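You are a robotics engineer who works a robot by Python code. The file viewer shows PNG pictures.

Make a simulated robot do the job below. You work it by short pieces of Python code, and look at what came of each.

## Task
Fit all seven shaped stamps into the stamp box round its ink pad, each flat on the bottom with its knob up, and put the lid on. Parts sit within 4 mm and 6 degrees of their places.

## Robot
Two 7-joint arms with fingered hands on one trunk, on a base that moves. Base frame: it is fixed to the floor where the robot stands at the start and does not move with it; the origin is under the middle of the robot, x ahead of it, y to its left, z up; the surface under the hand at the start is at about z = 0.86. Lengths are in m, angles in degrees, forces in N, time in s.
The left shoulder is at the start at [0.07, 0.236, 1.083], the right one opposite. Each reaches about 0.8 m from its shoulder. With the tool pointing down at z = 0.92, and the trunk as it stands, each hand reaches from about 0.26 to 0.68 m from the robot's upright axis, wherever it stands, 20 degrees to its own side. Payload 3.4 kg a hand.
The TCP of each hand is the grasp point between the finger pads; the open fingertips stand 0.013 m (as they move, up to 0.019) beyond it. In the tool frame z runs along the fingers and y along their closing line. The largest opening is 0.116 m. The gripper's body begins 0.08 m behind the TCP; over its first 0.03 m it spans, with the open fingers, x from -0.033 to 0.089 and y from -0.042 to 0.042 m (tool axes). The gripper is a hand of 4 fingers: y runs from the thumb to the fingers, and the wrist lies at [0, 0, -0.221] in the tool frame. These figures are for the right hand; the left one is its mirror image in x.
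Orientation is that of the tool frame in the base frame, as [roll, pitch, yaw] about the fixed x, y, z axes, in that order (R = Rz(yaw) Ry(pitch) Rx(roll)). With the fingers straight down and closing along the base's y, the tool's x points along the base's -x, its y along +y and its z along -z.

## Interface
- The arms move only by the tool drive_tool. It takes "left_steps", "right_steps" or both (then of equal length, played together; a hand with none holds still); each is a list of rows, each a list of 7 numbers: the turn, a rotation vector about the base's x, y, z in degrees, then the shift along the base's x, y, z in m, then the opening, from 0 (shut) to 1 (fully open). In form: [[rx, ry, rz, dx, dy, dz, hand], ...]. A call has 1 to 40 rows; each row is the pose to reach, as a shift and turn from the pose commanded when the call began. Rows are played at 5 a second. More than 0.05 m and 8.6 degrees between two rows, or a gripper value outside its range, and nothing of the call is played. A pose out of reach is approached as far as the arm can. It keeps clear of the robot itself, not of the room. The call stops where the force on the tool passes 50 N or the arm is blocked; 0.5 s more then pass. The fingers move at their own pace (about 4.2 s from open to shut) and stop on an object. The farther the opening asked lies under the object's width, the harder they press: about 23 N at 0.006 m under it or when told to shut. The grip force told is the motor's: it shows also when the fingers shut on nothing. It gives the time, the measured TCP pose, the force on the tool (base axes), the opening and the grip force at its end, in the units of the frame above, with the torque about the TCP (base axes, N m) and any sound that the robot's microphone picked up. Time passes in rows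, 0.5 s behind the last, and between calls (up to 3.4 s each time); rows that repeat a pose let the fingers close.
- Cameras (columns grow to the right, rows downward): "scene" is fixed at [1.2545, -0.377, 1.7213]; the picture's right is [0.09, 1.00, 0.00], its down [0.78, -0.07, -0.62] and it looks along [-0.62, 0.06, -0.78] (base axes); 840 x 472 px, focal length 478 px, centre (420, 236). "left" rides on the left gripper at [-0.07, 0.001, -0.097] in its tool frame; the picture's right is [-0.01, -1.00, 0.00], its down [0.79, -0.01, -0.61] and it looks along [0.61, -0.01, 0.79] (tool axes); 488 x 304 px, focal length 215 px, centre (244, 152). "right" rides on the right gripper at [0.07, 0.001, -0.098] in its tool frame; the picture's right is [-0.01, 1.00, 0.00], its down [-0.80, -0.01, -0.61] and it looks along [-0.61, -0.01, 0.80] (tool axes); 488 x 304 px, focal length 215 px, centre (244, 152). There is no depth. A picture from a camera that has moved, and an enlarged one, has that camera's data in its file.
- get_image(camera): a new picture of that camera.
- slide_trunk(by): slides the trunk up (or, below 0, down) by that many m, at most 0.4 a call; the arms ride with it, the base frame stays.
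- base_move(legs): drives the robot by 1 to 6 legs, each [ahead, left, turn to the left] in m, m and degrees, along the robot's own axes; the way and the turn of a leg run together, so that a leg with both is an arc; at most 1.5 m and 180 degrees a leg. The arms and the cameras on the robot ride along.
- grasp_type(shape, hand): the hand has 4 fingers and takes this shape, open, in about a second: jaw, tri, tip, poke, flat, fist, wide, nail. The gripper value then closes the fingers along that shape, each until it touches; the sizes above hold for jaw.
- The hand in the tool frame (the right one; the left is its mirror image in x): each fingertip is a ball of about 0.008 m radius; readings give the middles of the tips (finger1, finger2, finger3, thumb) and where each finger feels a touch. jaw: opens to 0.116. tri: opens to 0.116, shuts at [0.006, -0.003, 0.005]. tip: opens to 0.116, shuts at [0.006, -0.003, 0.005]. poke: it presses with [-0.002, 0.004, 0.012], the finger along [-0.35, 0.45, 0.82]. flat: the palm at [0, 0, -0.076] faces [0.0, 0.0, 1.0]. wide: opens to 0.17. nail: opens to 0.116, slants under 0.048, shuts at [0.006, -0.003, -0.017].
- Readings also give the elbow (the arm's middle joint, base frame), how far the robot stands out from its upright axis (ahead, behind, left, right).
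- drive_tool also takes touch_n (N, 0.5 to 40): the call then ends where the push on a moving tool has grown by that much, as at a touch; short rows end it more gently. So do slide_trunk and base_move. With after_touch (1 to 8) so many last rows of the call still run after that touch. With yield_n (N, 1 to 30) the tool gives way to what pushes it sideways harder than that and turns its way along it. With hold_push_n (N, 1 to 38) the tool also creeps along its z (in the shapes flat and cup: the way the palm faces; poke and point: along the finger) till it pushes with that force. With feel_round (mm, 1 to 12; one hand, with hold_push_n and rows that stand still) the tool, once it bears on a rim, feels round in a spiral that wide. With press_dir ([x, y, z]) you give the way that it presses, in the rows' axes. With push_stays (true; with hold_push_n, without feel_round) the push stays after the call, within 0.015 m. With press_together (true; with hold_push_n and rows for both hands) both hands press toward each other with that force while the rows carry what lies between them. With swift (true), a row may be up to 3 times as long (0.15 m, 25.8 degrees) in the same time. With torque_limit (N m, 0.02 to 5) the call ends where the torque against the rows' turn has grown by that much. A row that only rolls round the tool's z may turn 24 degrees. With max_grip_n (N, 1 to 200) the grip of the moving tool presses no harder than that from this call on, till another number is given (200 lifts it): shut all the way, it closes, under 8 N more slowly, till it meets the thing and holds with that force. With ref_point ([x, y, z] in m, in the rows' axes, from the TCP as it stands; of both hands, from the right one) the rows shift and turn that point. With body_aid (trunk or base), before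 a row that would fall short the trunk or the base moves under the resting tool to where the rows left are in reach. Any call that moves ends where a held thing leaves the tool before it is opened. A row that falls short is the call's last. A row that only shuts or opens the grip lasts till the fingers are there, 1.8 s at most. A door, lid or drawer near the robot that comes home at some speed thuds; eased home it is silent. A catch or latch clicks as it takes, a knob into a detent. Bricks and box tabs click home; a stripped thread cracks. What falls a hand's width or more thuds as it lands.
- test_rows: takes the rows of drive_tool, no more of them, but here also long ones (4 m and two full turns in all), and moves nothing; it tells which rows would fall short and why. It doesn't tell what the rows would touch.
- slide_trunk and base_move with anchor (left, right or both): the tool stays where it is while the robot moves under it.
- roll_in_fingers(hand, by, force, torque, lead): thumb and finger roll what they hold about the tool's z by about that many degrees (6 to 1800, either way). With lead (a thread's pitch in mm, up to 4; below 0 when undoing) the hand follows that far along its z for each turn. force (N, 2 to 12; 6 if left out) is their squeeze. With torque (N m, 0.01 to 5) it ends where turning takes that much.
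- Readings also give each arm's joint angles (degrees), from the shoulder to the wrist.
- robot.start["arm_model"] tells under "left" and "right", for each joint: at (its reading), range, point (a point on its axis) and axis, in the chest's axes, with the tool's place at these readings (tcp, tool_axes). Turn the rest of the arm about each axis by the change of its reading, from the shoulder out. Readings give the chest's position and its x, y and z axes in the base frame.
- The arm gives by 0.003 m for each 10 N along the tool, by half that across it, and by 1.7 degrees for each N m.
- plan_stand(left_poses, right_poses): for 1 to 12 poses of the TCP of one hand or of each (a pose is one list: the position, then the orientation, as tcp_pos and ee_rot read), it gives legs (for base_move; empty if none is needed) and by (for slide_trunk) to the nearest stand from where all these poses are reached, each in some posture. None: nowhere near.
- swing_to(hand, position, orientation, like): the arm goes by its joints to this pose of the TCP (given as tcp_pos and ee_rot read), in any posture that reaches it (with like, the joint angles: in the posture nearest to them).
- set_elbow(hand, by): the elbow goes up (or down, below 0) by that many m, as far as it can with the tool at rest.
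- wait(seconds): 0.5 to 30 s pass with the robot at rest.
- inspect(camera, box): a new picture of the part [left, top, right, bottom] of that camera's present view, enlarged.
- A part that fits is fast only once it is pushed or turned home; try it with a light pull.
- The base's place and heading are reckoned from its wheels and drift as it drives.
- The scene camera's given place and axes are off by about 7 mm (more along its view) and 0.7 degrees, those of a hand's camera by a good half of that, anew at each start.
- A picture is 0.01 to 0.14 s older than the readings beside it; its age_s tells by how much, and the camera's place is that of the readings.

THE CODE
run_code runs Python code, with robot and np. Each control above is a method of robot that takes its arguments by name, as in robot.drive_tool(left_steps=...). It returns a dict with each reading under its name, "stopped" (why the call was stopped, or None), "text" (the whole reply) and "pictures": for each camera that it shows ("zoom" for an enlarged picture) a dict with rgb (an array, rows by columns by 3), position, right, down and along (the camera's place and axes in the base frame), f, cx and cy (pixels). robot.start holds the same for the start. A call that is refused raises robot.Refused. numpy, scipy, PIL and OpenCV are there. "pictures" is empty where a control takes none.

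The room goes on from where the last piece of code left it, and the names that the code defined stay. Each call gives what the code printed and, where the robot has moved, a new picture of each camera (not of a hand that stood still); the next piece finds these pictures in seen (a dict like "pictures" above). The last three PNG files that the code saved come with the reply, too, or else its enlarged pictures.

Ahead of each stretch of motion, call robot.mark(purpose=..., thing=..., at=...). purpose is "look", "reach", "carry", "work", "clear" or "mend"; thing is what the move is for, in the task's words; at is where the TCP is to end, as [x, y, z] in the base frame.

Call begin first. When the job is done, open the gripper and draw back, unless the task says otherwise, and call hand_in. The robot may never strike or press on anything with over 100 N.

Request:
begin()

```text
The code runs in /workdir/runs/start0.
time: 0.0
left_tcp_pos: [0.514, 0.0005, 1.1425]
left_ee_rot: [180.0, 0.0, -180.0]
left_wrist_force: [0.2, -0.1, 0.3]
left_moment: [0.02, 0.01, -0.03]
left_finger_gap: 0.1158
left_finger_force: 0.0
left_shape: jaw
left_fingertips: [[-0.0188, 0.0667, 0.0053], [0.0191, 0.066, 0.0047], [0.0185, -0.0657, 0.0054], [-0.0199, -0.0656, 0.0049]]
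left_joint angles: [122.6, -9.1, -90.0, 28.5, -68.6, 115.1, -47.5]
left_elbow: [0.2953, 0.1633, 1.2264]
right_tcp_pos: [0.321, -0.3505, 1.1778]
right_ee_rot: [179.9, 0.0, 180.0]
right_wrist_force: [-0.6, 0.0, 0.2]
right_moment: [0.04, -0.01, -0.01]
right_finger_gap: 0.1161
right_finger_force: 0.0
right_shape: jaw
right_fingertips: [[0.0192, 0.0655, 0.0047], [-0.0192, 0.0657, 0.0047], [-0.0183, -0.0661, 0.0055], [0.0188, -0.0656, 0.0042]]
right_joint angles: [15.0, 136.3, 15.1, 99.1, -37.4, 107.9, 108.1]
right_elbow: [0.0437, -0.4194, 1.2858]
trunk travel left (down, up): [-0.589, 0.351]
robot x, y, heading: [-0.0003, 0.0015, 0.1]
stands out: [0.609, 0.263, 0.295, 0.495]
chest position: [0.0027, -0.001, 1.0826]
chest axes: [[1.0, 0.0, -0.0022], [0.0, 1.0, 0.0014], [0.0022, -0.0014, 1.0]]
at 0 s; pictures: scene, right, left
```

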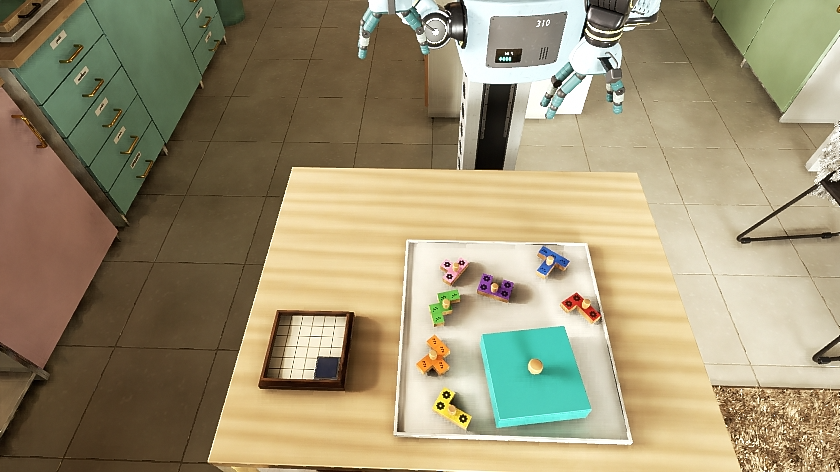

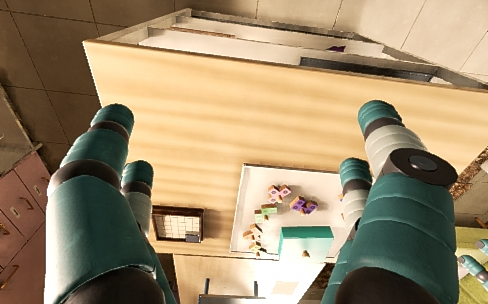

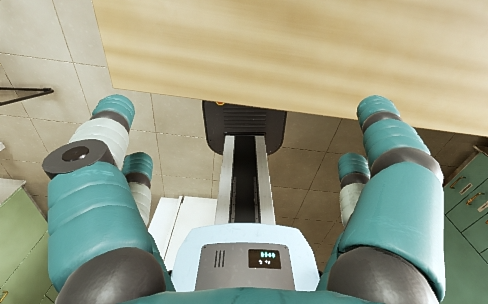

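```python
from PIL import Image
print(robot.start.keys())
for k,v in robot.start['pictures'].items():
    print(k,{a:b for a,b in v.items() if a!='rgb'})
print(robot.start['arm_model'])
Z={}
for n,b in dict(box=[245,295,375,405],a=[420,245,530,335],b=[405,325,505,440]).items():
    r=robot.inspect(camera='scene',box=b)
    Z[n]=r['pictures']['zoom']
    print(n,Z[n]['rgb'].shape,{a:b for a,b in Z[n].items() if a!='rgb'})
```

```text
dict_keys(['stopped', 'text', 'time', 'left_tcp_pos', 'left_ee_rot', 'left_wrist_force', 'left_moment', 'left_finger_gap', 'left_finger_force', 'left_shape', 'left_fingertips', 'left_joint angles', 'left_elbow', 'right_tcp_pos', 'right_ee_rot', 'right_wrist_force', 'right_moment', 'right_finger_gap', 'right_finger_force', 'right_shape', 'right_fingertips', 'right_joint angles', 'right_elbow', 'trunk travel left (down, up)', 'robot x, y, heading', 'stands out', 'chest position', 'chest axes', 'pictures', 'arm_model'])
scene {'position': array([ 1.2545, -0.377 ,  1.7213]), 'right': array([0.0943, 0.9955, 0.    ]), 'down': array([ 0.7783, -0.0737, -0.6235]), 'along': array([-0.6207,  0.0588, -0.7818]), 'f': 478.4, 'cx': 420.0, 'cy': 236.0, 'age_s': 0.103}
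right {'position': array([ 0.2488, -0.3503,  1.2754]), 'right': array([0.0092, 1.    , 0.0016]), 'down': array([ 0.7957, -0.0084,  0.6056]), 'along': array([ 0.6056, -0.0043, -0.7957]), 'f': 214.6, 'cx': 244.0, 'cy': 152.0, 'age_s': 0.099}
left {'position': array([0.5832, 0.0015, 1.2388]), 'right': array([ 9.9e-03, -1.0e+00, -9.0e-04]), 'down': array([-0.794 , -0.0085,  0.608 ]), 'along': array([-0.6079, -0.0053, -0.794 ]), 'f': 214.6, 'cx': 244.0, 'cy': 152.0, 'age_s': 0.107}
{'left': {'at': [122.64, -9.12, -90.04, 28.53, -68.65, 115.14, -47.53], 'range': [[-66.0, 170.0], [-23.0, 147.0], [-147.0, 147.0], [2.0, 144.0], [-164.0, 164.0], [-115.0, 115.0], [-172.0, 172.0]], 'point': [[0.0676, 0.1707, 0.0], [0.0676, 0.2376, -0.0001], [0.1358, 0.2247, 0.0438], [0.2909, 0.1662, 0.1437], [0.3703, 0.1296, 0.1948], [0.5078, 0.0037, 0.2834], [0.508, 0.0036, 0.2284]], 'axis': [[0.0, -1.0, 0.0014], [-0.5412, 0.0012, 0.8409], [-0.8303, 0.1577, -0.5346], [0.5413, -0.0005, -0.8408], [-0.666, 0.6101, -0.4291], [0.6751, 0.7377, 0.0011], [-0.0042, 0.0023, 1.0]], 'slides': [False, False, False, False, False, False, False], 'tcp': [0.5087, 0.0032, 0.0619], 'tool_axes': [[-1.0, -0.0001, -0.0042], [-0.0001, 1.0, -0.0023], [0.0042, -0.0023, -1.0]]}, 'right': {'at': [14.98, 136.27, 15.1, 99.1, -37.4, 107.85, 108.06], 'range': [[-66.0, 170.0], [-23.0, 147.0], [-147.0, 147.0], [2.0, 144.0], [-164.0, 164.0], [-115.0, 115.0], [-172.0, 172.0]], 'point': [[0.0676, -0.1677, 0.0005], [0.0676, -0.2346, 0.0006], [0.0522, -0.2912, 0.0579], [0.0415, -0.4179, 0.2038], [0.128, -0.4079, 0.2556], [0.3145, -0.3469, 0.3195], [0.3147, -0.347, 0.2645]], 'axis': [[0.0, -1.0, 0.0014], [-0.9654, -0.0004, -0.2606], [-0.1883, -0.6903, 0.6986], [-0.4255, 0.6985, 0.5754], [0.9038, 0.2956, 0.3094], [-0.3101, 0.9507, -0.0027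], [0.0037, -0.0016, -1.0]], 'slides': [False, False, False, False, False, False, False], 'tcp': [0.3153, -0.3473, 0.098], 'tool_axes': [[-1.0, -0.0001, -0.0037], [-0.0001, 1.0, -0.0016], [0.0037, -0.0016, -1.0]]}}
box (472, 840, 3) {'position': array([ 1.2545, -0.377 ,  1.7213]), 'right': array([0.0943, 0.9955, 0.    ]), 'down': array([ 0.7783, -0.0737, -0.6235]), 'along': array([-0.6207,  0.0588, -0.7818]), 'f': 2052.8, 'cx': 892.0, 'cy': -253.2, 'age_s': 0.103}
a (472, 840, 3) {'position': array([ 1.2545, -0.377 ,  1.7213]), 'right': array([0.0943, 0.9955, 0.    ]), 'down': array([ 0.7783, -0.0737, -0.6235]), 'along': array([-0.6207,  0.0588, -0.7818]), 'f': 2509.0, 'cx': 131.6, 'cy': -47.2, 'age_s': 0.103}
b (472, 840, 3) {'position': array([ 1.2545, -0.377 ,  1.7213]), 'right': array([0.0943, 0.9955, 0.    ]), 'down': array([ 0.7783, -0.0737, -0.6235]), 'along': array([-0.6207,  0.0588, -0.7818]), 'f': 1963.6, 'cx': 276.3, 'cy': -365.3, 'age_s': 0.103}
at 0 s; pictures: 002_zoom.png, 003_zoom.png, 004_zoom.png
```

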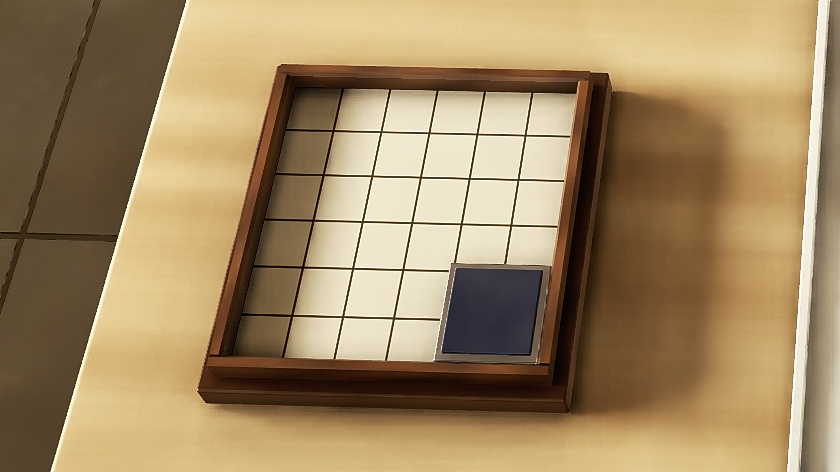

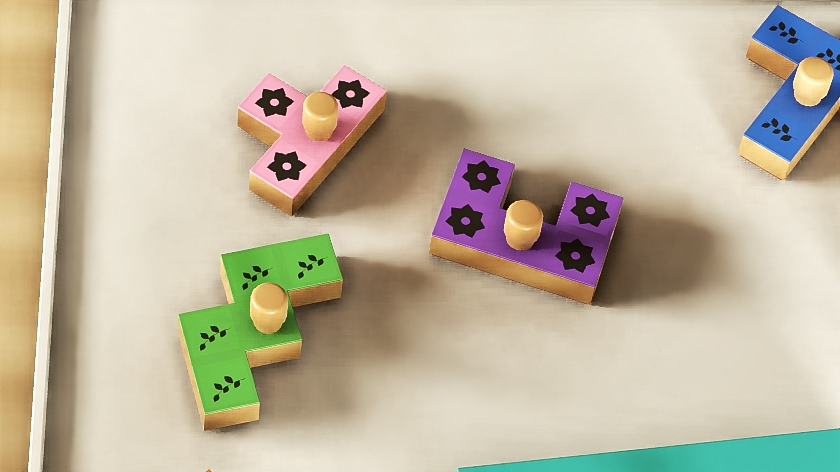

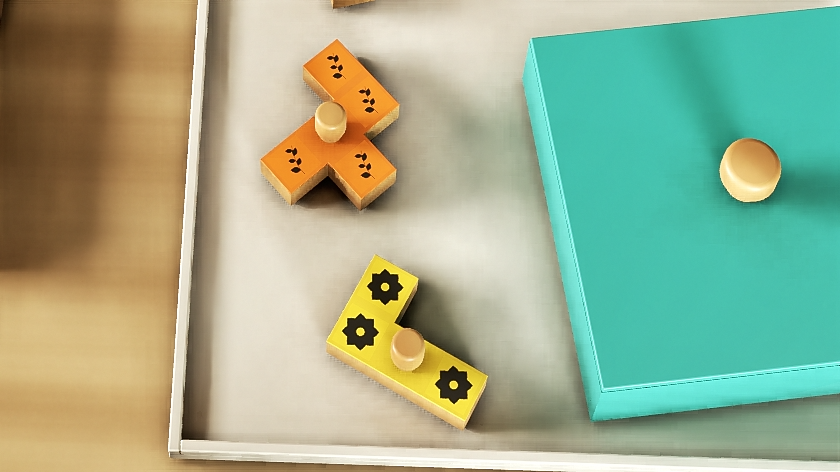

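```python
for n,b in dict(c=[520,240,620,330],lid=[470,315,605,435],tray=[380,230,645,455]).items():
    r=robot.inspect(camera='scene',box=b)
    Z[n]=r['pictures']['zoom']
    print(n,Z[n]['rgb'].shape,{a:b for a,b in Z[n].items() if a!='rgb'})
```

```text
c (472, 840, 3) {'position': array([ 1.2545, -0.377 ,  1.7213]), 'right': array([0.0943, 0.9955, 0.    ]), 'down': array([ 0.7783, -0.0737, -0.6235]), 'along': array([-0.6207,  0.0588, -0.7818]), 'f': 2509.0, 'cx': -366.7, 'cy': -21.0, 'age_s': 0.103}
lid (472, 840, 3) {'position': array([ 1.2545, -0.377 ,  1.7213]), 'right': array([0.0943, 0.9955, 0.    ]), 'down': array([ 0.7783, -0.0737, -0.6235]), 'along': array([-0.6207,  0.0588, -0.7818]), 'f': 1881.7, 'cx': -42.2, 'cy': -310.7, 'age_s': 0.103}
tray (472, 840, 3) {'position': array([ 1.2545, -0.377 ,  1.7213]), 'right': array([0.0943, 0.9955, 0.    ]), 'down': array([ 0.7783, -0.0737, -0.6235]), 'along': array([-0.6207,  0.0588, -0.7818]), 'f': 1003.6, 'cx': 226.0, 'cy': 12.6, 'age_s': 0.103}
at 0 s; pictures: 005_zoom.png, 006_zoom.png, 007_zoom.png
```

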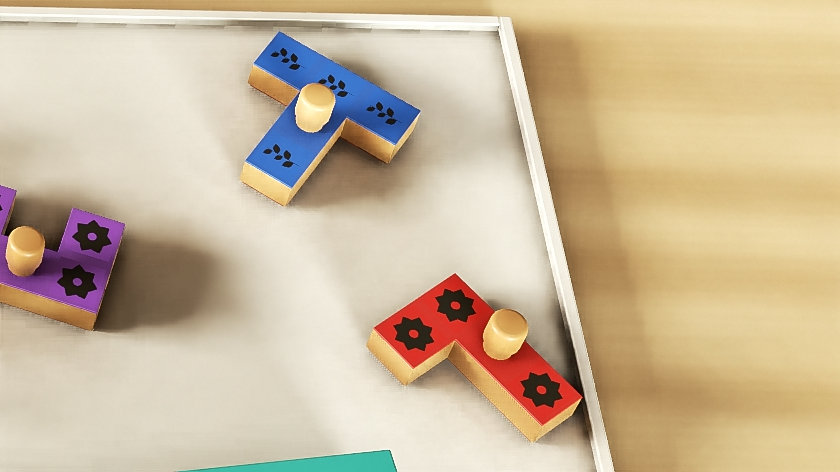

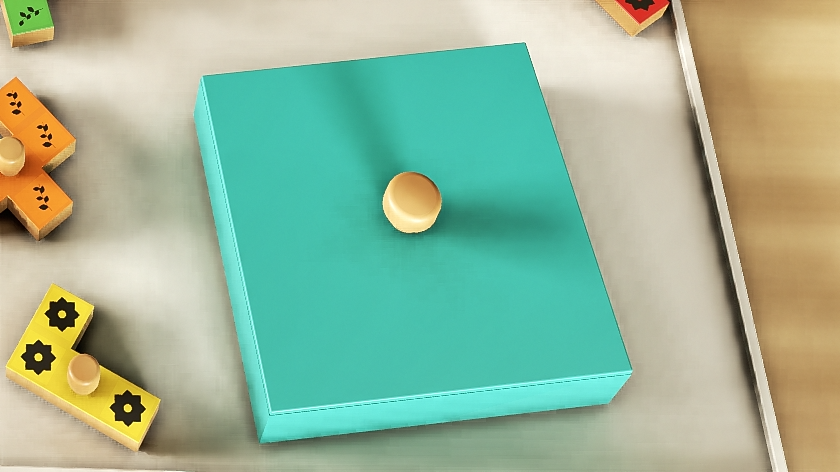

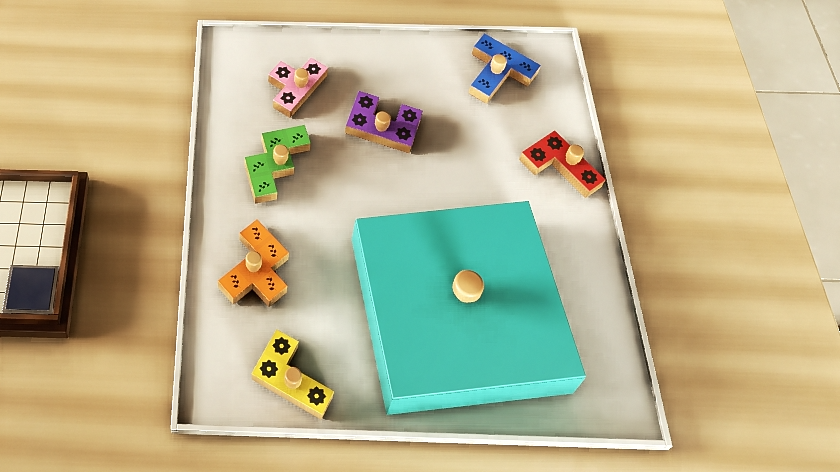

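```python
import cv2, pickle
from scipy.spatial.transform import Rotation as Rot
def ray(c,u,v):
    d=np.array(c['along'])+np.array(c['right'])*(u-c['cx'])/c['f']+np.array(c['down'])*(v-c['cy'])/c['f']
    return d
def bp(c,u,v,z):
    d=ray(c,u,v); p=np.array(c['position'])
    return p+d*(z-p[2])/d[2]
def proj(c,P):
    P=np.asarray(P,float)-np.array(c['position'])
    z=P@np.array(c['along'])
    return np.stack([c['cx']+c['f']*(P@np.array(c['right']))/z, c['cy']+c['f']*(P@np.array(c['down']))/z],-1)
def mosaic(cam,box,k=6):
    l,t,r,b=box
    W,H={'scene':(840,472)}.get(cam,(488,304))
    f0={'scene':478.4}.get(cam,214.6); cx0,cy0=W/2,H/2
    out=np.zeros((int((b-t)*k),int((r-l)*k),3),np.uint8)
    w,h=W/k,H/k
    nx=int(np.ceil((r-l)/(w-2))); ny=int(np.ceil((b-t)/(h-2)))
    for j in range(ny):
        for i in range(nx):
            x0=min(l+i*(w-2)-1,W-w); y0=min(t+j*(h-2)-1,H-h)
            x0=max(x0,0);y0=max(y0,0)
            z=robot.inspect(camera=cam,box=[x0,y0,x0+w,y0+h])['pictures']['zoom']
            s=k*f0/z['f']
            M=np.array([[s,0,(cx0-l)*k-s*z['cx']+0.5*s-0.5],[0,s,(cy0-t)*k-s*z['cy']+0.5*s-0.5]])
            im=cv2.warpAffine(z['rgb'],M,out.shape[1::-1],flags=cv2.INTER_LINEAR)
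            m=cv2.warpAffine(np.full(z['rgb'].shape[:2],255,np.uint8),M,out.shape[1::-1])==255
            out[m]=im[m]
    c={a:z[a] for a in ['position','right','down','along']}
    c.update(f=k*f0,cx=(cx0-l)*k,cy=(cy0-t)*k,rgb=out)
    return c
M0=mosaic('scene',[250,230,645,455])
print(M0['rgb'].shape)
def ortho(c,x0,x1,y0,y1,z,res=0.0004):
    # image: up = +x, left = +y (robot's view from above)
    xs=np.arange(x1,x0,-res); ys=np.arange(y1,y0,-res)
    Y,X=np.meshgrid(ys,xs)
    uv=proj(c,np.stack([X,Y,np.full_like(X,z)],-1)).astype(np.float32)-0.5
    return cv2.remap(c['rgb'],uv[...,0],uv[...,1],cv2.INTER_LINEAR)
def save(im,n): Image.fromarray(im).save(n)
c=robot.start['pictures']['scene']
for p in [(292,168),(637,173),(209,461),(260,388),(407,240),(631,443)]: print(p,bp(c,*p,0.86))
save(ortho(M0,0.5,0.95,-0.68,0.08,0.88,0.0005),'o.png')
```

```text
(1350, 2370, 3)
(292, 168) [ 0.31444358 -0.62187876  0.86      ]
(637, 173) [0.41692381 0.26317795 0.86      ]
(209, 461) [ 1.01715682 -0.7094334   0.86      ]
(260, 388) [ 0.89856074 -0.63854455  0.86      ]
(407, 240) [ 0.57952904 -0.34292926  0.86      ]
(631, 443) [1.05600786 0.00466057 0.86      ]
at 0 s; pictures: o.png
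```

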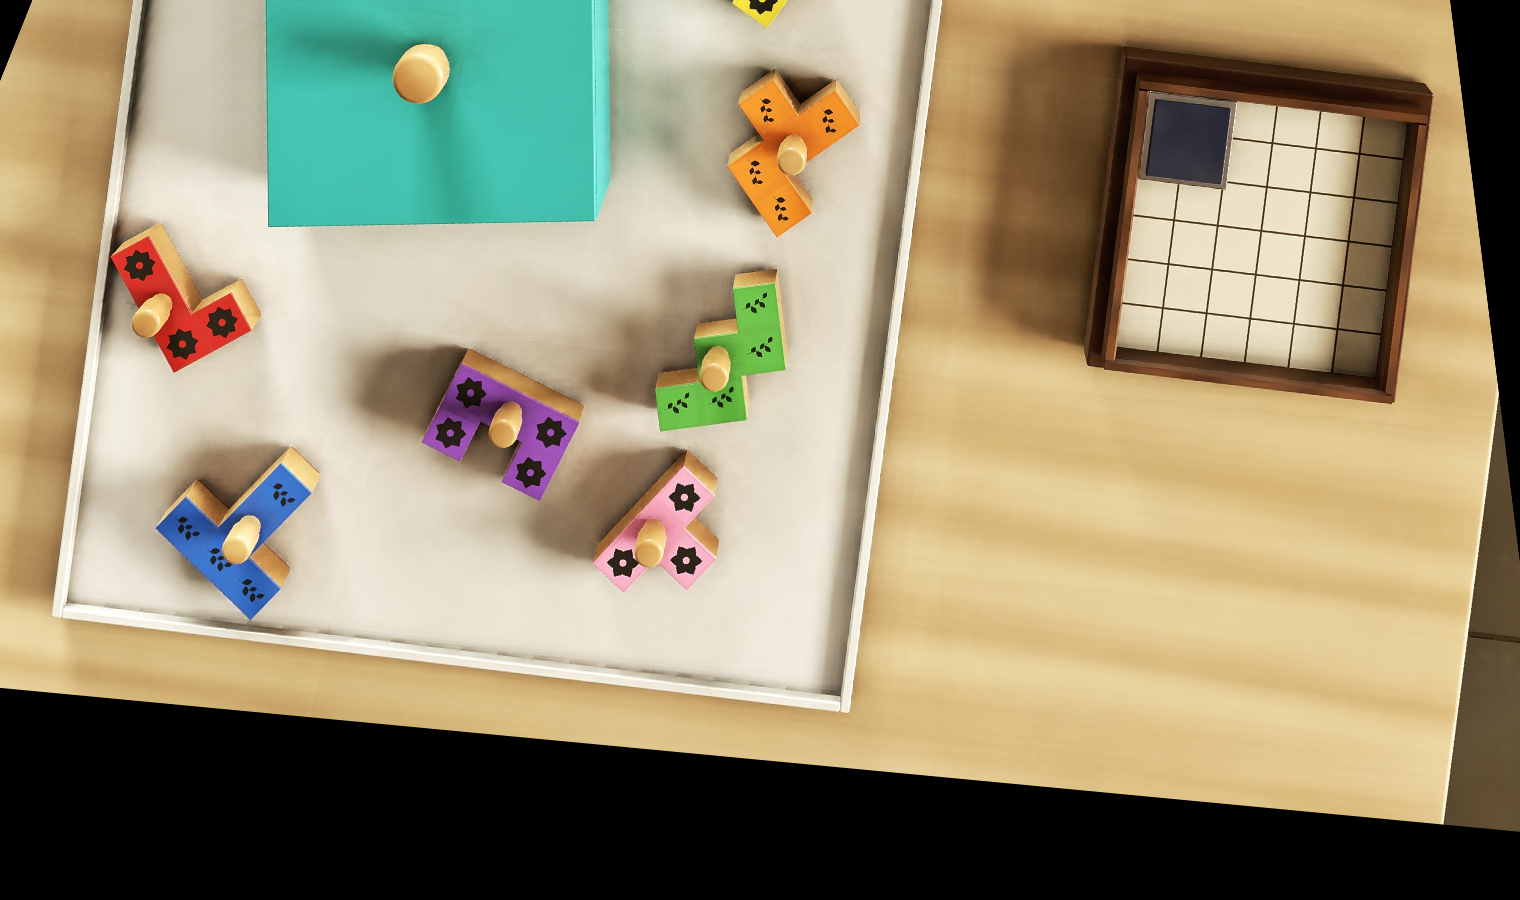

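```python
pts=dict(pink=(0.685,-0.247),purple=(0.745,-0.176),green=(0.775,-0.28),orange=(0.877,-0.317),yellow=(0.975,-0.28),red=(0.797,-0.002),blue=(0.688,-0.046),lid=(0.92,-0.135),box=(0.83,-0.555))
for hand in ['right','left']:
    for n,p in pts.items():
        r=robot.plan_stand(**{hand+'_poses':[[p[0],p[1],0.91,180,0,180]]})
        print(hand,n,r['text'])
    r=robot.plan_stand(**{hand+'_poses':[[p[0],p[1],0.91,180,0,180] for p in pts.values()]})
    print(hand,'all',r['text'])
R0=mosaic('right',[0,0,488,304],k=3); save(R0['rgb'],'r.png')
L0=mosaic('left',[0,0,488,304],k=3); save(L0['rgb'],'l.png')
S0=mosaic('scene',[0,0,840,472],k=2); save(S0['rgb'],'s.png')
```

```text
right pink legs: [[0.075, 0.0, 0.0], [0.0, 0.0, 30.0]]
by: 0.0
right purple legs: [[0.075, 0.0, 0.0], [0.0, 0.0, 60.0]]
by: 0.0
right green legs: [[0.075, -0.15, 0.0], [0.0, 0.0, 60.0]]
by: 0.0
right orange legs: None
by: None
right yellow legs: [[0.975, 0.45, 0.0], [0.0, 0.0, -15.0]]
by: 0.0
right red legs: [[0.15, 0.225, 0.0], [0.0, 0.0, 30.0]]
by: 0.0
right blue legs: [[0.075, 0.0, 0.0], [0.0, 0.0, 30.0]]
by: 0.0
right lid legs: [[0.675, 0.525, 0.0]]
by: 0.0
right box legs: [[0.225, -0.9, 0.0], [0.0, 0.0, 90.0]]
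by: 0.0
right all legs: None
by: None
left pink legs: [[0.075, -0.3, 0.0], [0.0, 0.0, -30.0]]
by: 0.0
left purple legs: [[0.075, -0.075, 0.0], [0.0, 0.0, -60.0]]
by: 0.0
left green legs: [[0.075, -0.3, 0.0], [0.0, 0.0, -60.0]]
by: 0.0
left orange legs: [[0.675, -0.975, 0.0]]
by: 0.0
left yellow legs: [[0.75, -0.975, 0.0]]
by: 0.0
left red legs: [[0.075, -0.075, 0.0], [0.0, 0.0, -60.0]]
by: 0.0
left blue legs: [[0.075, -0.075, 0.0], [0.0, 0.0, -30.0]]
by: 0.0
left lid legs: None
by: None
left box legs: [[0.375, -0.975, 0.0]]
by: 0.0
left all legs: None
by: None
at 0 s; pictures: scene, r.png, l.png, s.png
```

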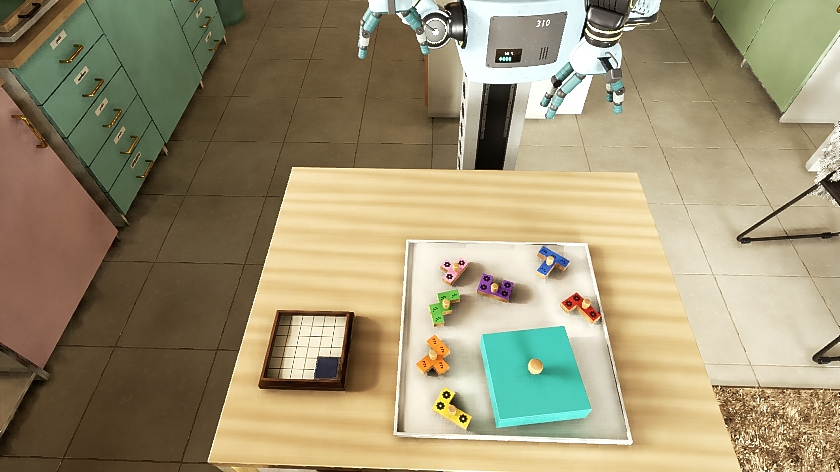

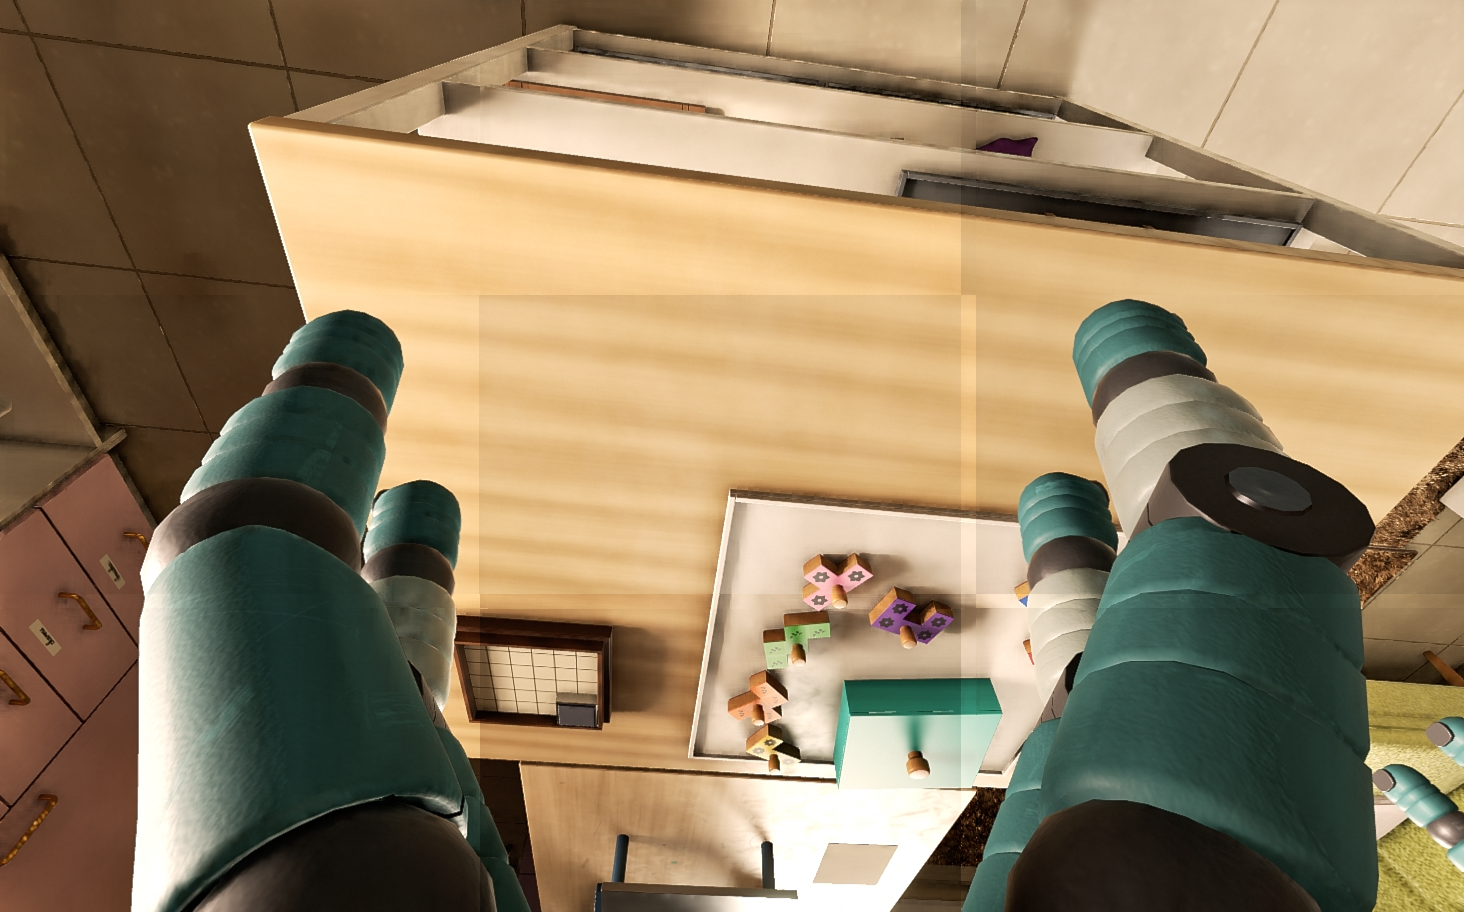

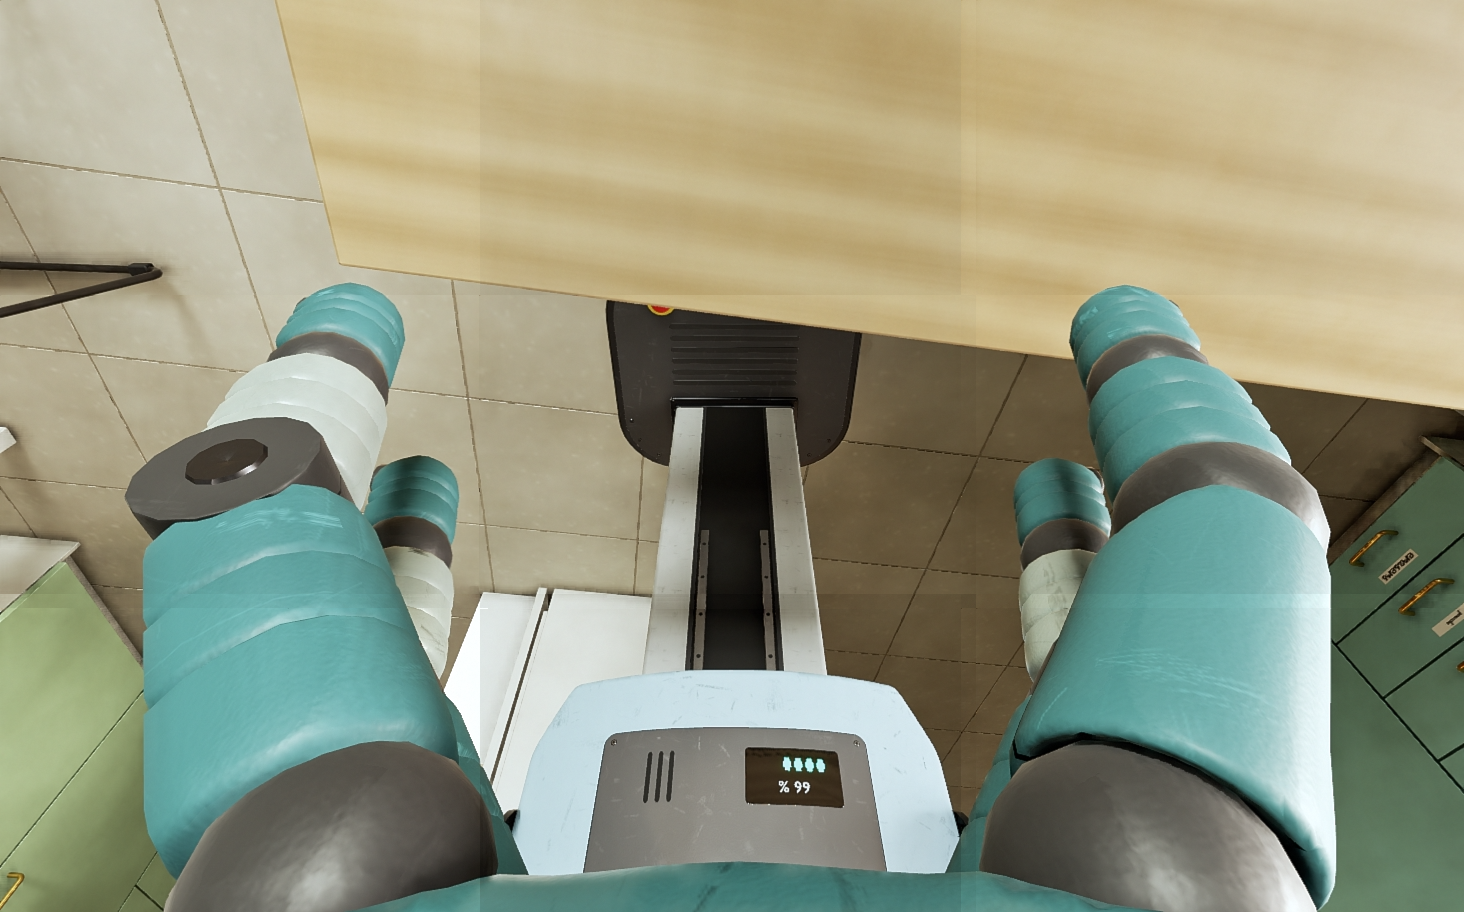

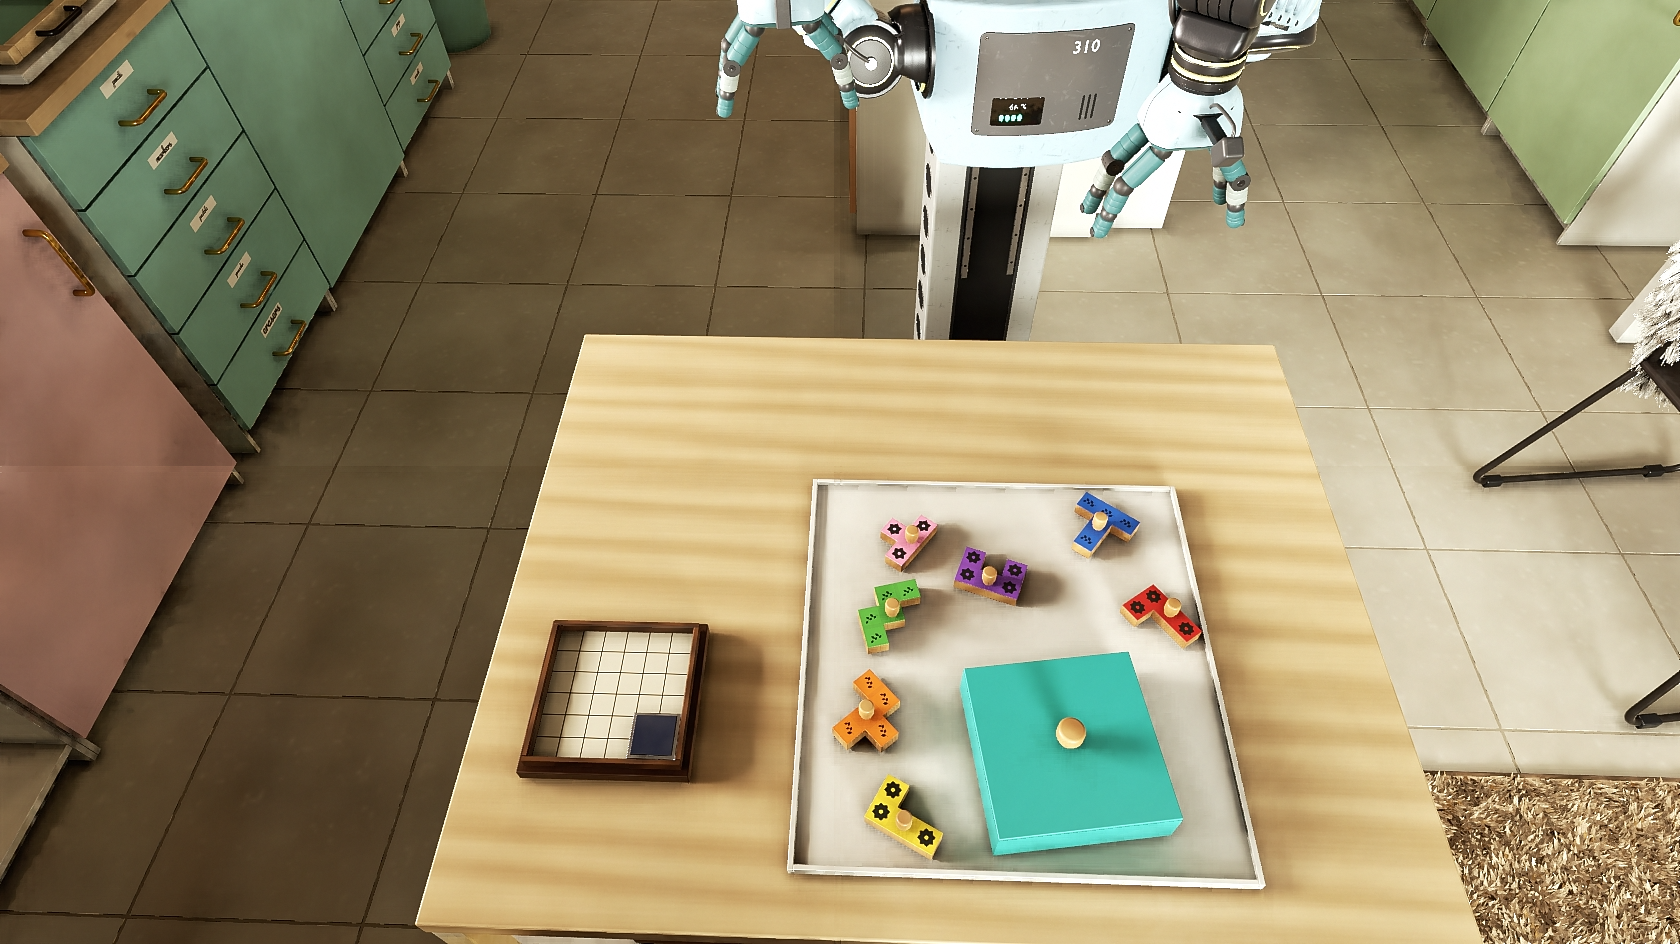

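```python
for p in [(258,451),(240,483),(97,755),(335,308),(405,176),(0,880),(1478,482),(1628,720),(1425,772),(417,924),(584,335),(1273,346),(1476,943),(860,235),(1163,228)]:
    print(p,bp(S0,*p,0).round(3),bp(S0,*p,0.86).round(3))
a=mosaic('right',[140,235,360,304],k=6); save(a['rgb'][::-1,::-1],'r.png'); Rfar=a
a=mosaic('scene',[180,432,460,472],k=6); save(a['rgb'],'s.png')
for p in [(607,305),(862,335),(620,420),(850,425),(668,464),(805,464)]:
    print(p,[bp(L0,*p,z).round(3) for z in (0.1,0.25)])
for p in [(562,25),(250,125),(125,432),(0,250)]:
    print(p,bp(R0,*p,0).round(3),bp(R0,*p,0.86).round(3))
print(bp(L0,339,264,0.86))
```

```text
(258, 451) [-0.303 -1.599  0.   ] [ 0.475 -0.988  0.86 ]
(240, 483) [-0.209 -1.613  0.   ] [ 0.522 -0.995  0.86 ]
(97, 755) [ 0.428 -1.688  0.   ] [ 0.841 -1.033  0.86 ]
(335, 308) [-0.796 -1.535  0.   ] [ 0.229 -0.956  0.86 ]
(405, 176) [-1.389 -1.461  0.   ] [-0.068 -0.92   0.86 ]
(0, 880) [ 0.644 -1.768  0.   ] [ 0.949 -1.073  0.86 ]
(1478, 482) [0.054 1.199 0.   ] [0.654 0.412 0.86 ]
(1628, 720) [0.632 1.191 0.   ] [0.943 0.408 0.86 ]
(1425, 772) [0.693 0.758 0.   ] [0.973 0.191 0.86 ]
(417, 924) [ 0.783 -1.042  0.   ] [ 1.019 -0.71   0.86 ]
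(584, 335) [-0.628 -0.867 -0.   ] [ 0.313 -0.622  0.86 ]
(1273, 346) [-0.42  0.9   0.  ] [0.417 0.262 0.86 ]
(1476, 943) [0.978 0.705 0.   ] [1.116 0.164 0.86 ]
(860, 235) [-0.972 -0.108  0.   ] [ 0.14  -0.243  0.86 ]
(1163, 228) [-0.922  0.766 -0.   ] [0.166 0.195 0.86 ]
(607, 305) [array([0.068, 0.234, 0.1  ]), array([0.136, 0.203, 0.25 ])]
(862, 335) [array([ 0.011, -0.256,  0.1  ]), array([ 0.086, -0.222,  0.25 ])]
(620, 420) [array([-0.194,  0.234,  0.1  ]), array([-0.092,  0.204,  0.25 ])]
(850, 425) [array([-0.202, -0.259,  0.1  ]), array([-0.099, -0.224,  0.25 ])]
(668, 464) [array([-0.313,  0.138,  0.1  ]), array([-0.195,  0.12 ,  0.25 ])]
(805, 464) [array([-0.31, -0.17,  0.1 ]), array([-0.192, -0.148,  0.25 ])]
(562, 25) [ 0.324 -0.629  0.   ] [ 0.273 -0.441  0.86 ]
(250, 125) [ 0.467 -1.212  0.   ] [ 0.32  -0.631  0.86 ]
(125, 432) [ 1.131 -1.823  0.   ] [ 0.536 -0.83   0.86 ]
(0, 250) [ 0.687 -1.815  0.   ] [ 0.392 -0.827  0.86 ]
[0.43663869 0.23764348 0.86      ]
at 0 s; pictures: r.png, s.png
```

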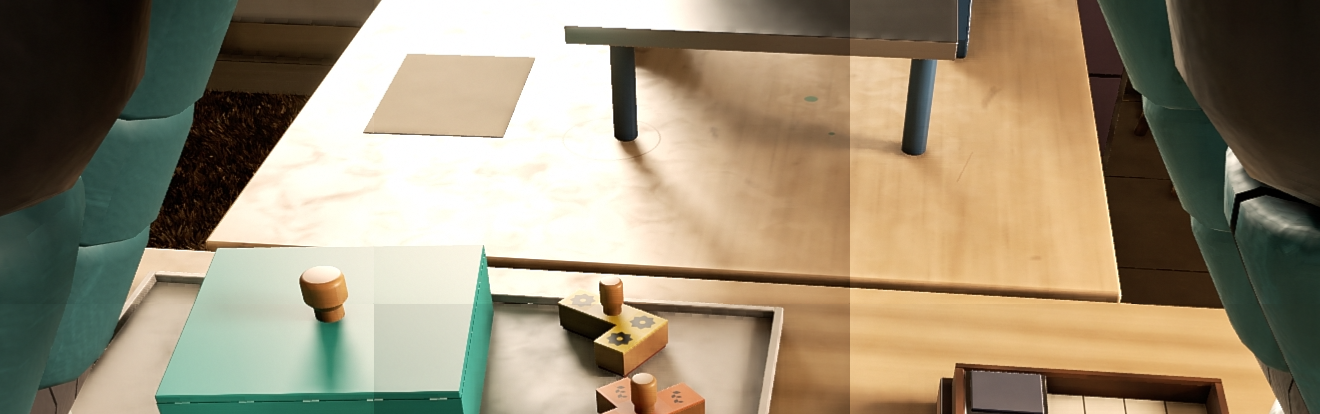

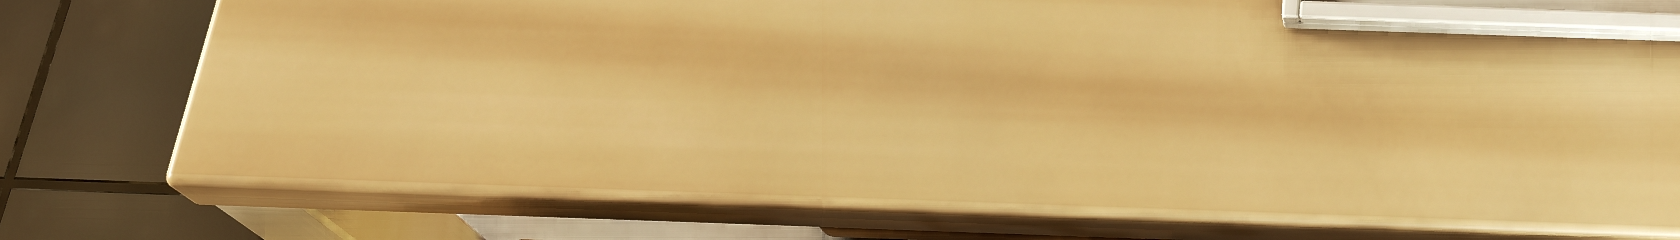

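```python
import time
t=time.time()
for yaw in [0,90,-90]:
  for hand in ['right','left']:
    for n in ['yellow','orange','lid','box']:
        p=pts[n]
        r=robot.plan_stand(**{hand+'_poses':[[p[0],p[1],0.92,180,0,yaw]]})
        print(yaw,hand,n,r['text'].replace('\n',' '))
    r=robot.plan_stand(**{hand+'_poses':[[pts[n][0],pts[n][1],0.92,180,0,yaw] for n in ['yellow','box']]})
    print(yaw,hand,'yellow+box',r['text'].replace('\n',' '))
    r=robot.plan_stand(**{hand+'_poses':[[pts[n][0],pts[n][1],0.92,180,0,yaw] for n in ['lid','box']]})
    print(yaw,hand,'lid+box',r['text'].replace('\n',' '))
print(time.time()-t)
z=robot.inspect(camera='right',box=[140,170,360,304])['pictures']['zoom']
save(cv2.resize(z['rgb'][::-1,::-1],None,fx=2.5,fy=2.5,interpolation=cv2.INTER_CUBIC),'r.png')
```

```text
0 right yellow legs: [[0.975, 0.45, 0.0], [0.0, 0.0, -15.0]] by: 0.0
0 right orange legs: None by: None
0 right lid legs: [[0.675, 0.525, 0.0]] by: 0.0
0 right box legs: [[0.225, -0.9, 0.0], [0.0, 0.0, 90.0]] by: 0.0
0 right yellow+box legs: None by: None
0 right lid+box legs: None by: None
0 left yellow legs: [[0.75, -0.975, 0.0]] by: 0.0
0 left orange legs: [[0.675, -0.975, 0.0]] by: 0.0
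0 left lid legs: None by: None
0 left box legs: [[0.375, -0.975, 0.0]] by: 0.0
0 left yellow+box legs: [[0.75, -0.975, 0.0]] by: -0.1
0 left lid+box legs: None by: None
90 right yellow legs: [[0.975, 0.45, 0.0], [0.0, 0.0, -15.0]] by: 0.0
90 right orange legs: None by: None
90 right lid legs: [[0.675, 0.525, 0.0]] by: 0.0
90 right box legs: [[0.225, -0.9, 0.0], [0.0, 0.0, 90.0]] by: 0.0
90 right yellow+box legs: None by: None
90 right lid+box legs: None by: None
90 left yellow legs: [[0.75, -0.975, 0.0]] by: 0.0
90 left orange legs: [[0.675, -0.975, 0.0]] by: 0.0
90 left lid legs: None by: None
90 left box legs: [[0.375, -0.975, 0.0]] by: 0.0
90 left yellow+box legs: [[0.75, -0.975, 0.0]] by: -0.1
90 left lid+box legs: None by: None
-90 right yellow legs: [[0.975, 0.45, 0.0], [0.0, 0.0, -15.0]] by: 0.0
-90 right orange legs: None by: None
-90 right lid legs: [[0.675, 0.525, 0.0]] by: 0.0
-90 right box legs: [[0.225, -0.9, 0.0], [0.0, 0.0, 90.0]] by: 0.0
-90 right yellow+box legs: None by: None
-90 right lid+box legs: None by: None
-90 left yellow legs: [[0.75, -0.975, 0.0]] by: 0.0
-90 left orange legs: [[0.675, -0.975, 0.0]] by: 0.0
-90 left lid legs: None by: None
-90 left box legs: [[0.375, -0.975, 0.0]] by: 0.0
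-90 left yellow+box legs: [[0.75, -0.975, 0.0]] by: -0.1
-90 left lid+box legs: None by: None
8.101922035217285
at 0 s; pictures: scene, r.png
```

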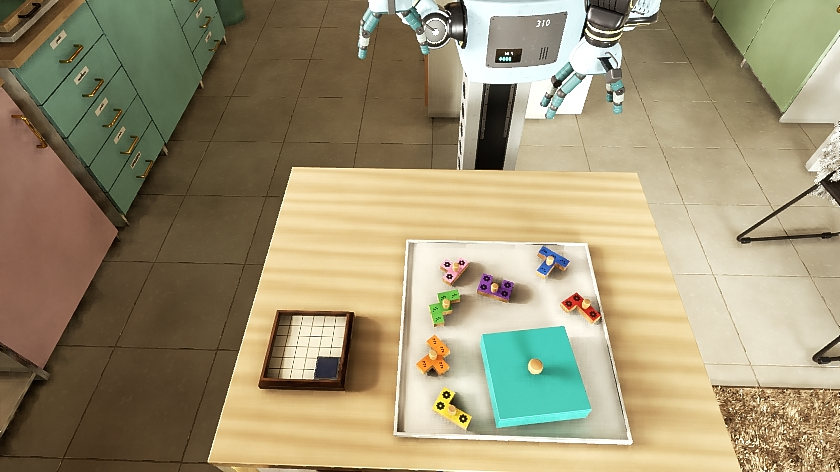

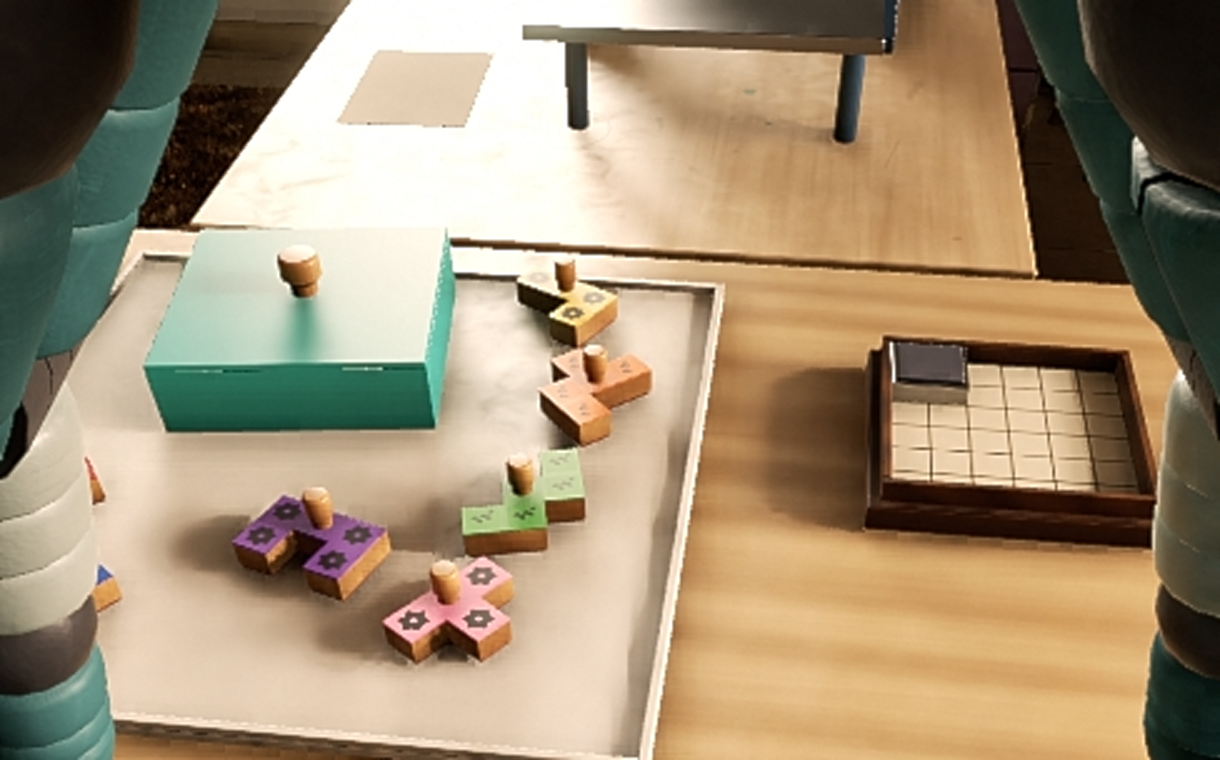

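```python
for p in [(1.2,-0.3),(1.4,-0.3),(1.6,-0.3),(1.9,-0.3),(1.2,-0.6),(1.4,-0.6),(1.6,-0.6),(1.9,-0.9),(1.6,-1.1),(1.3,0),(1.6,0),(1.9,0.2),(1.7,0.5),(-1.7,-0.8),(-2.0,-0.8)]:
  for hand in ['right','left']:
    try:
        r=robot.plan_stand(**{hand+'_poses':[[p[0],p[1],1.0,180,0,0]]})
        print(hand,p,r['text'].replace('\n',' '))
    except robot.Refused as e: print(p,e)
```

```text
right (1.2, -0.3) legs: [[1.05, 0.45, 0.0]] by: 0.1
left (1.2, -0.3) legs: [[1.2, -0.975, 0.0]] by: 0.0
right (1.4, -0.3) legs: [[1.2, 0.45, 0.0]] by: 0.1
left (1.4, -0.3) legs: [[1.2, -0.975, 0.0]] by: 0.1
right (1.6, -0.3) legs: None by: None
left (1.6, -0.3) legs: [[1.2, -0.975, 0.0], [0.0, 0.0, -15.0]] by: 0.1
right (1.9, -0.3) legs: None by: None
left (1.9, -0.3) legs: None by: None
right (1.2, -0.6) legs: [[0.675, -0.975, 0.0], [0.0, 0.0, 90.0]] by: 0.0
left (1.2, -0.6) legs: [[0.75, -0.975, 0.0]] by: 0.0
right (1.4, -0.6) legs: [[1.2, -0.975, 0.0], [0.0, 0.0, 60.0]] by: 0.0
left (1.4, -0.6) legs: [[0.975, -1.05, 0.0]] by: 0.0
right (1.6, -0.6) legs: [[1.2, -0.975, 0.0], [0.0, 0.0, 60.0]] by: 0.1
left (1.6, -0.6) legs: [[1.2, -0.975, 0.0]] by: 0.0
right (1.9, -0.9) legs: [[1.2, -0.975, 0.0], [0.0, 0.0, 60.0]] by: 0.1
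left (1.9, -0.9) legs: [[1.2, -0.975, 0.0], [0.0, 0.0, -60.0]] by: 0.1
right (1.6, -1.1) legs: [[1.2, -0.975, 0.0]] by: 0.0
left (1.6, -1.1) legs: [[1.2, -1.05, 0.0]] by: 0.0
right (1.3, 0) legs: [[0.9, 0.525, 0.0]] by: 0.0
left (1.3, 0) legs: [[0.975, 0.45, 0.0], [0.0, 0.0, -90.0]] by: 0.0
right (1.6, 0) legs: [[1.125, 0.45, 0.0]] by: 0.1
left (1.6, 0) legs: [[1.125, 0.45, 0.0], [0.0, 0.0, -90.0]] by: 0.1
right (1.9, 0.2) legs: [[1.2, 0.45, 0.0], [0.0, 0.0, 60.0]] by: 0.1
left (1.9, 0.2) legs: [[1.2, 0.45, 0.0], [0.0, 0.0, -90.0]] by: 0.1
right (1.7, 0.5) legs: [[1.2, 0.675, 0.0]] by: 0.0
left (1.7, 0.5) legs: [[1.2, 0.45, 0.0], [0.0, 0.0, -15.0]] by: 0.0
right (-1.7, -0.8) legs: [[-1.2, -0.525, 0.0], [0.0, 0.0, -30.0]] by: 0.0
left (-1.7, -0.8) legs: [[-1.2, -0.9, 0.0], [0.0, 0.0, 30.0]] by: 0.1
right (-2.0, -0.8) legs: None by: None
left (-2.0, -0.8) legs: None by: None
at 0 s; pictures: scene
```

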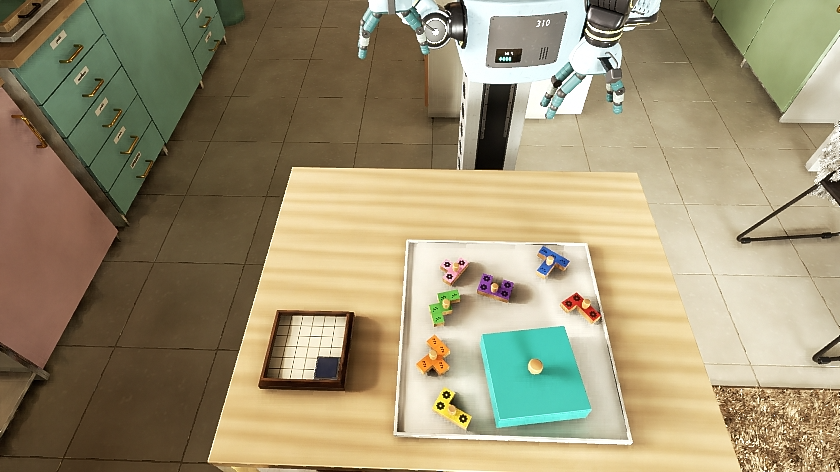

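```python
z=robot.inspect(camera='right',box=[140,170,360,304])['pictures']['zoom']
o1=ortho(z,0.3,1.7,-0.8,0.3,0.86,0.0015)
s=robot.inspect(camera='scene',box=[190,150,760,472])['pictures']['zoom']
o2=ortho(s,0.3,1.7,-0.8,0.3,0.86,0.0015)
o=np.hstack([o1,o2]).astype(float)/255
save((255*o**2.5).astype(np.uint8),'o.png')
```

```text
at 0 s; pictures: o.png
```

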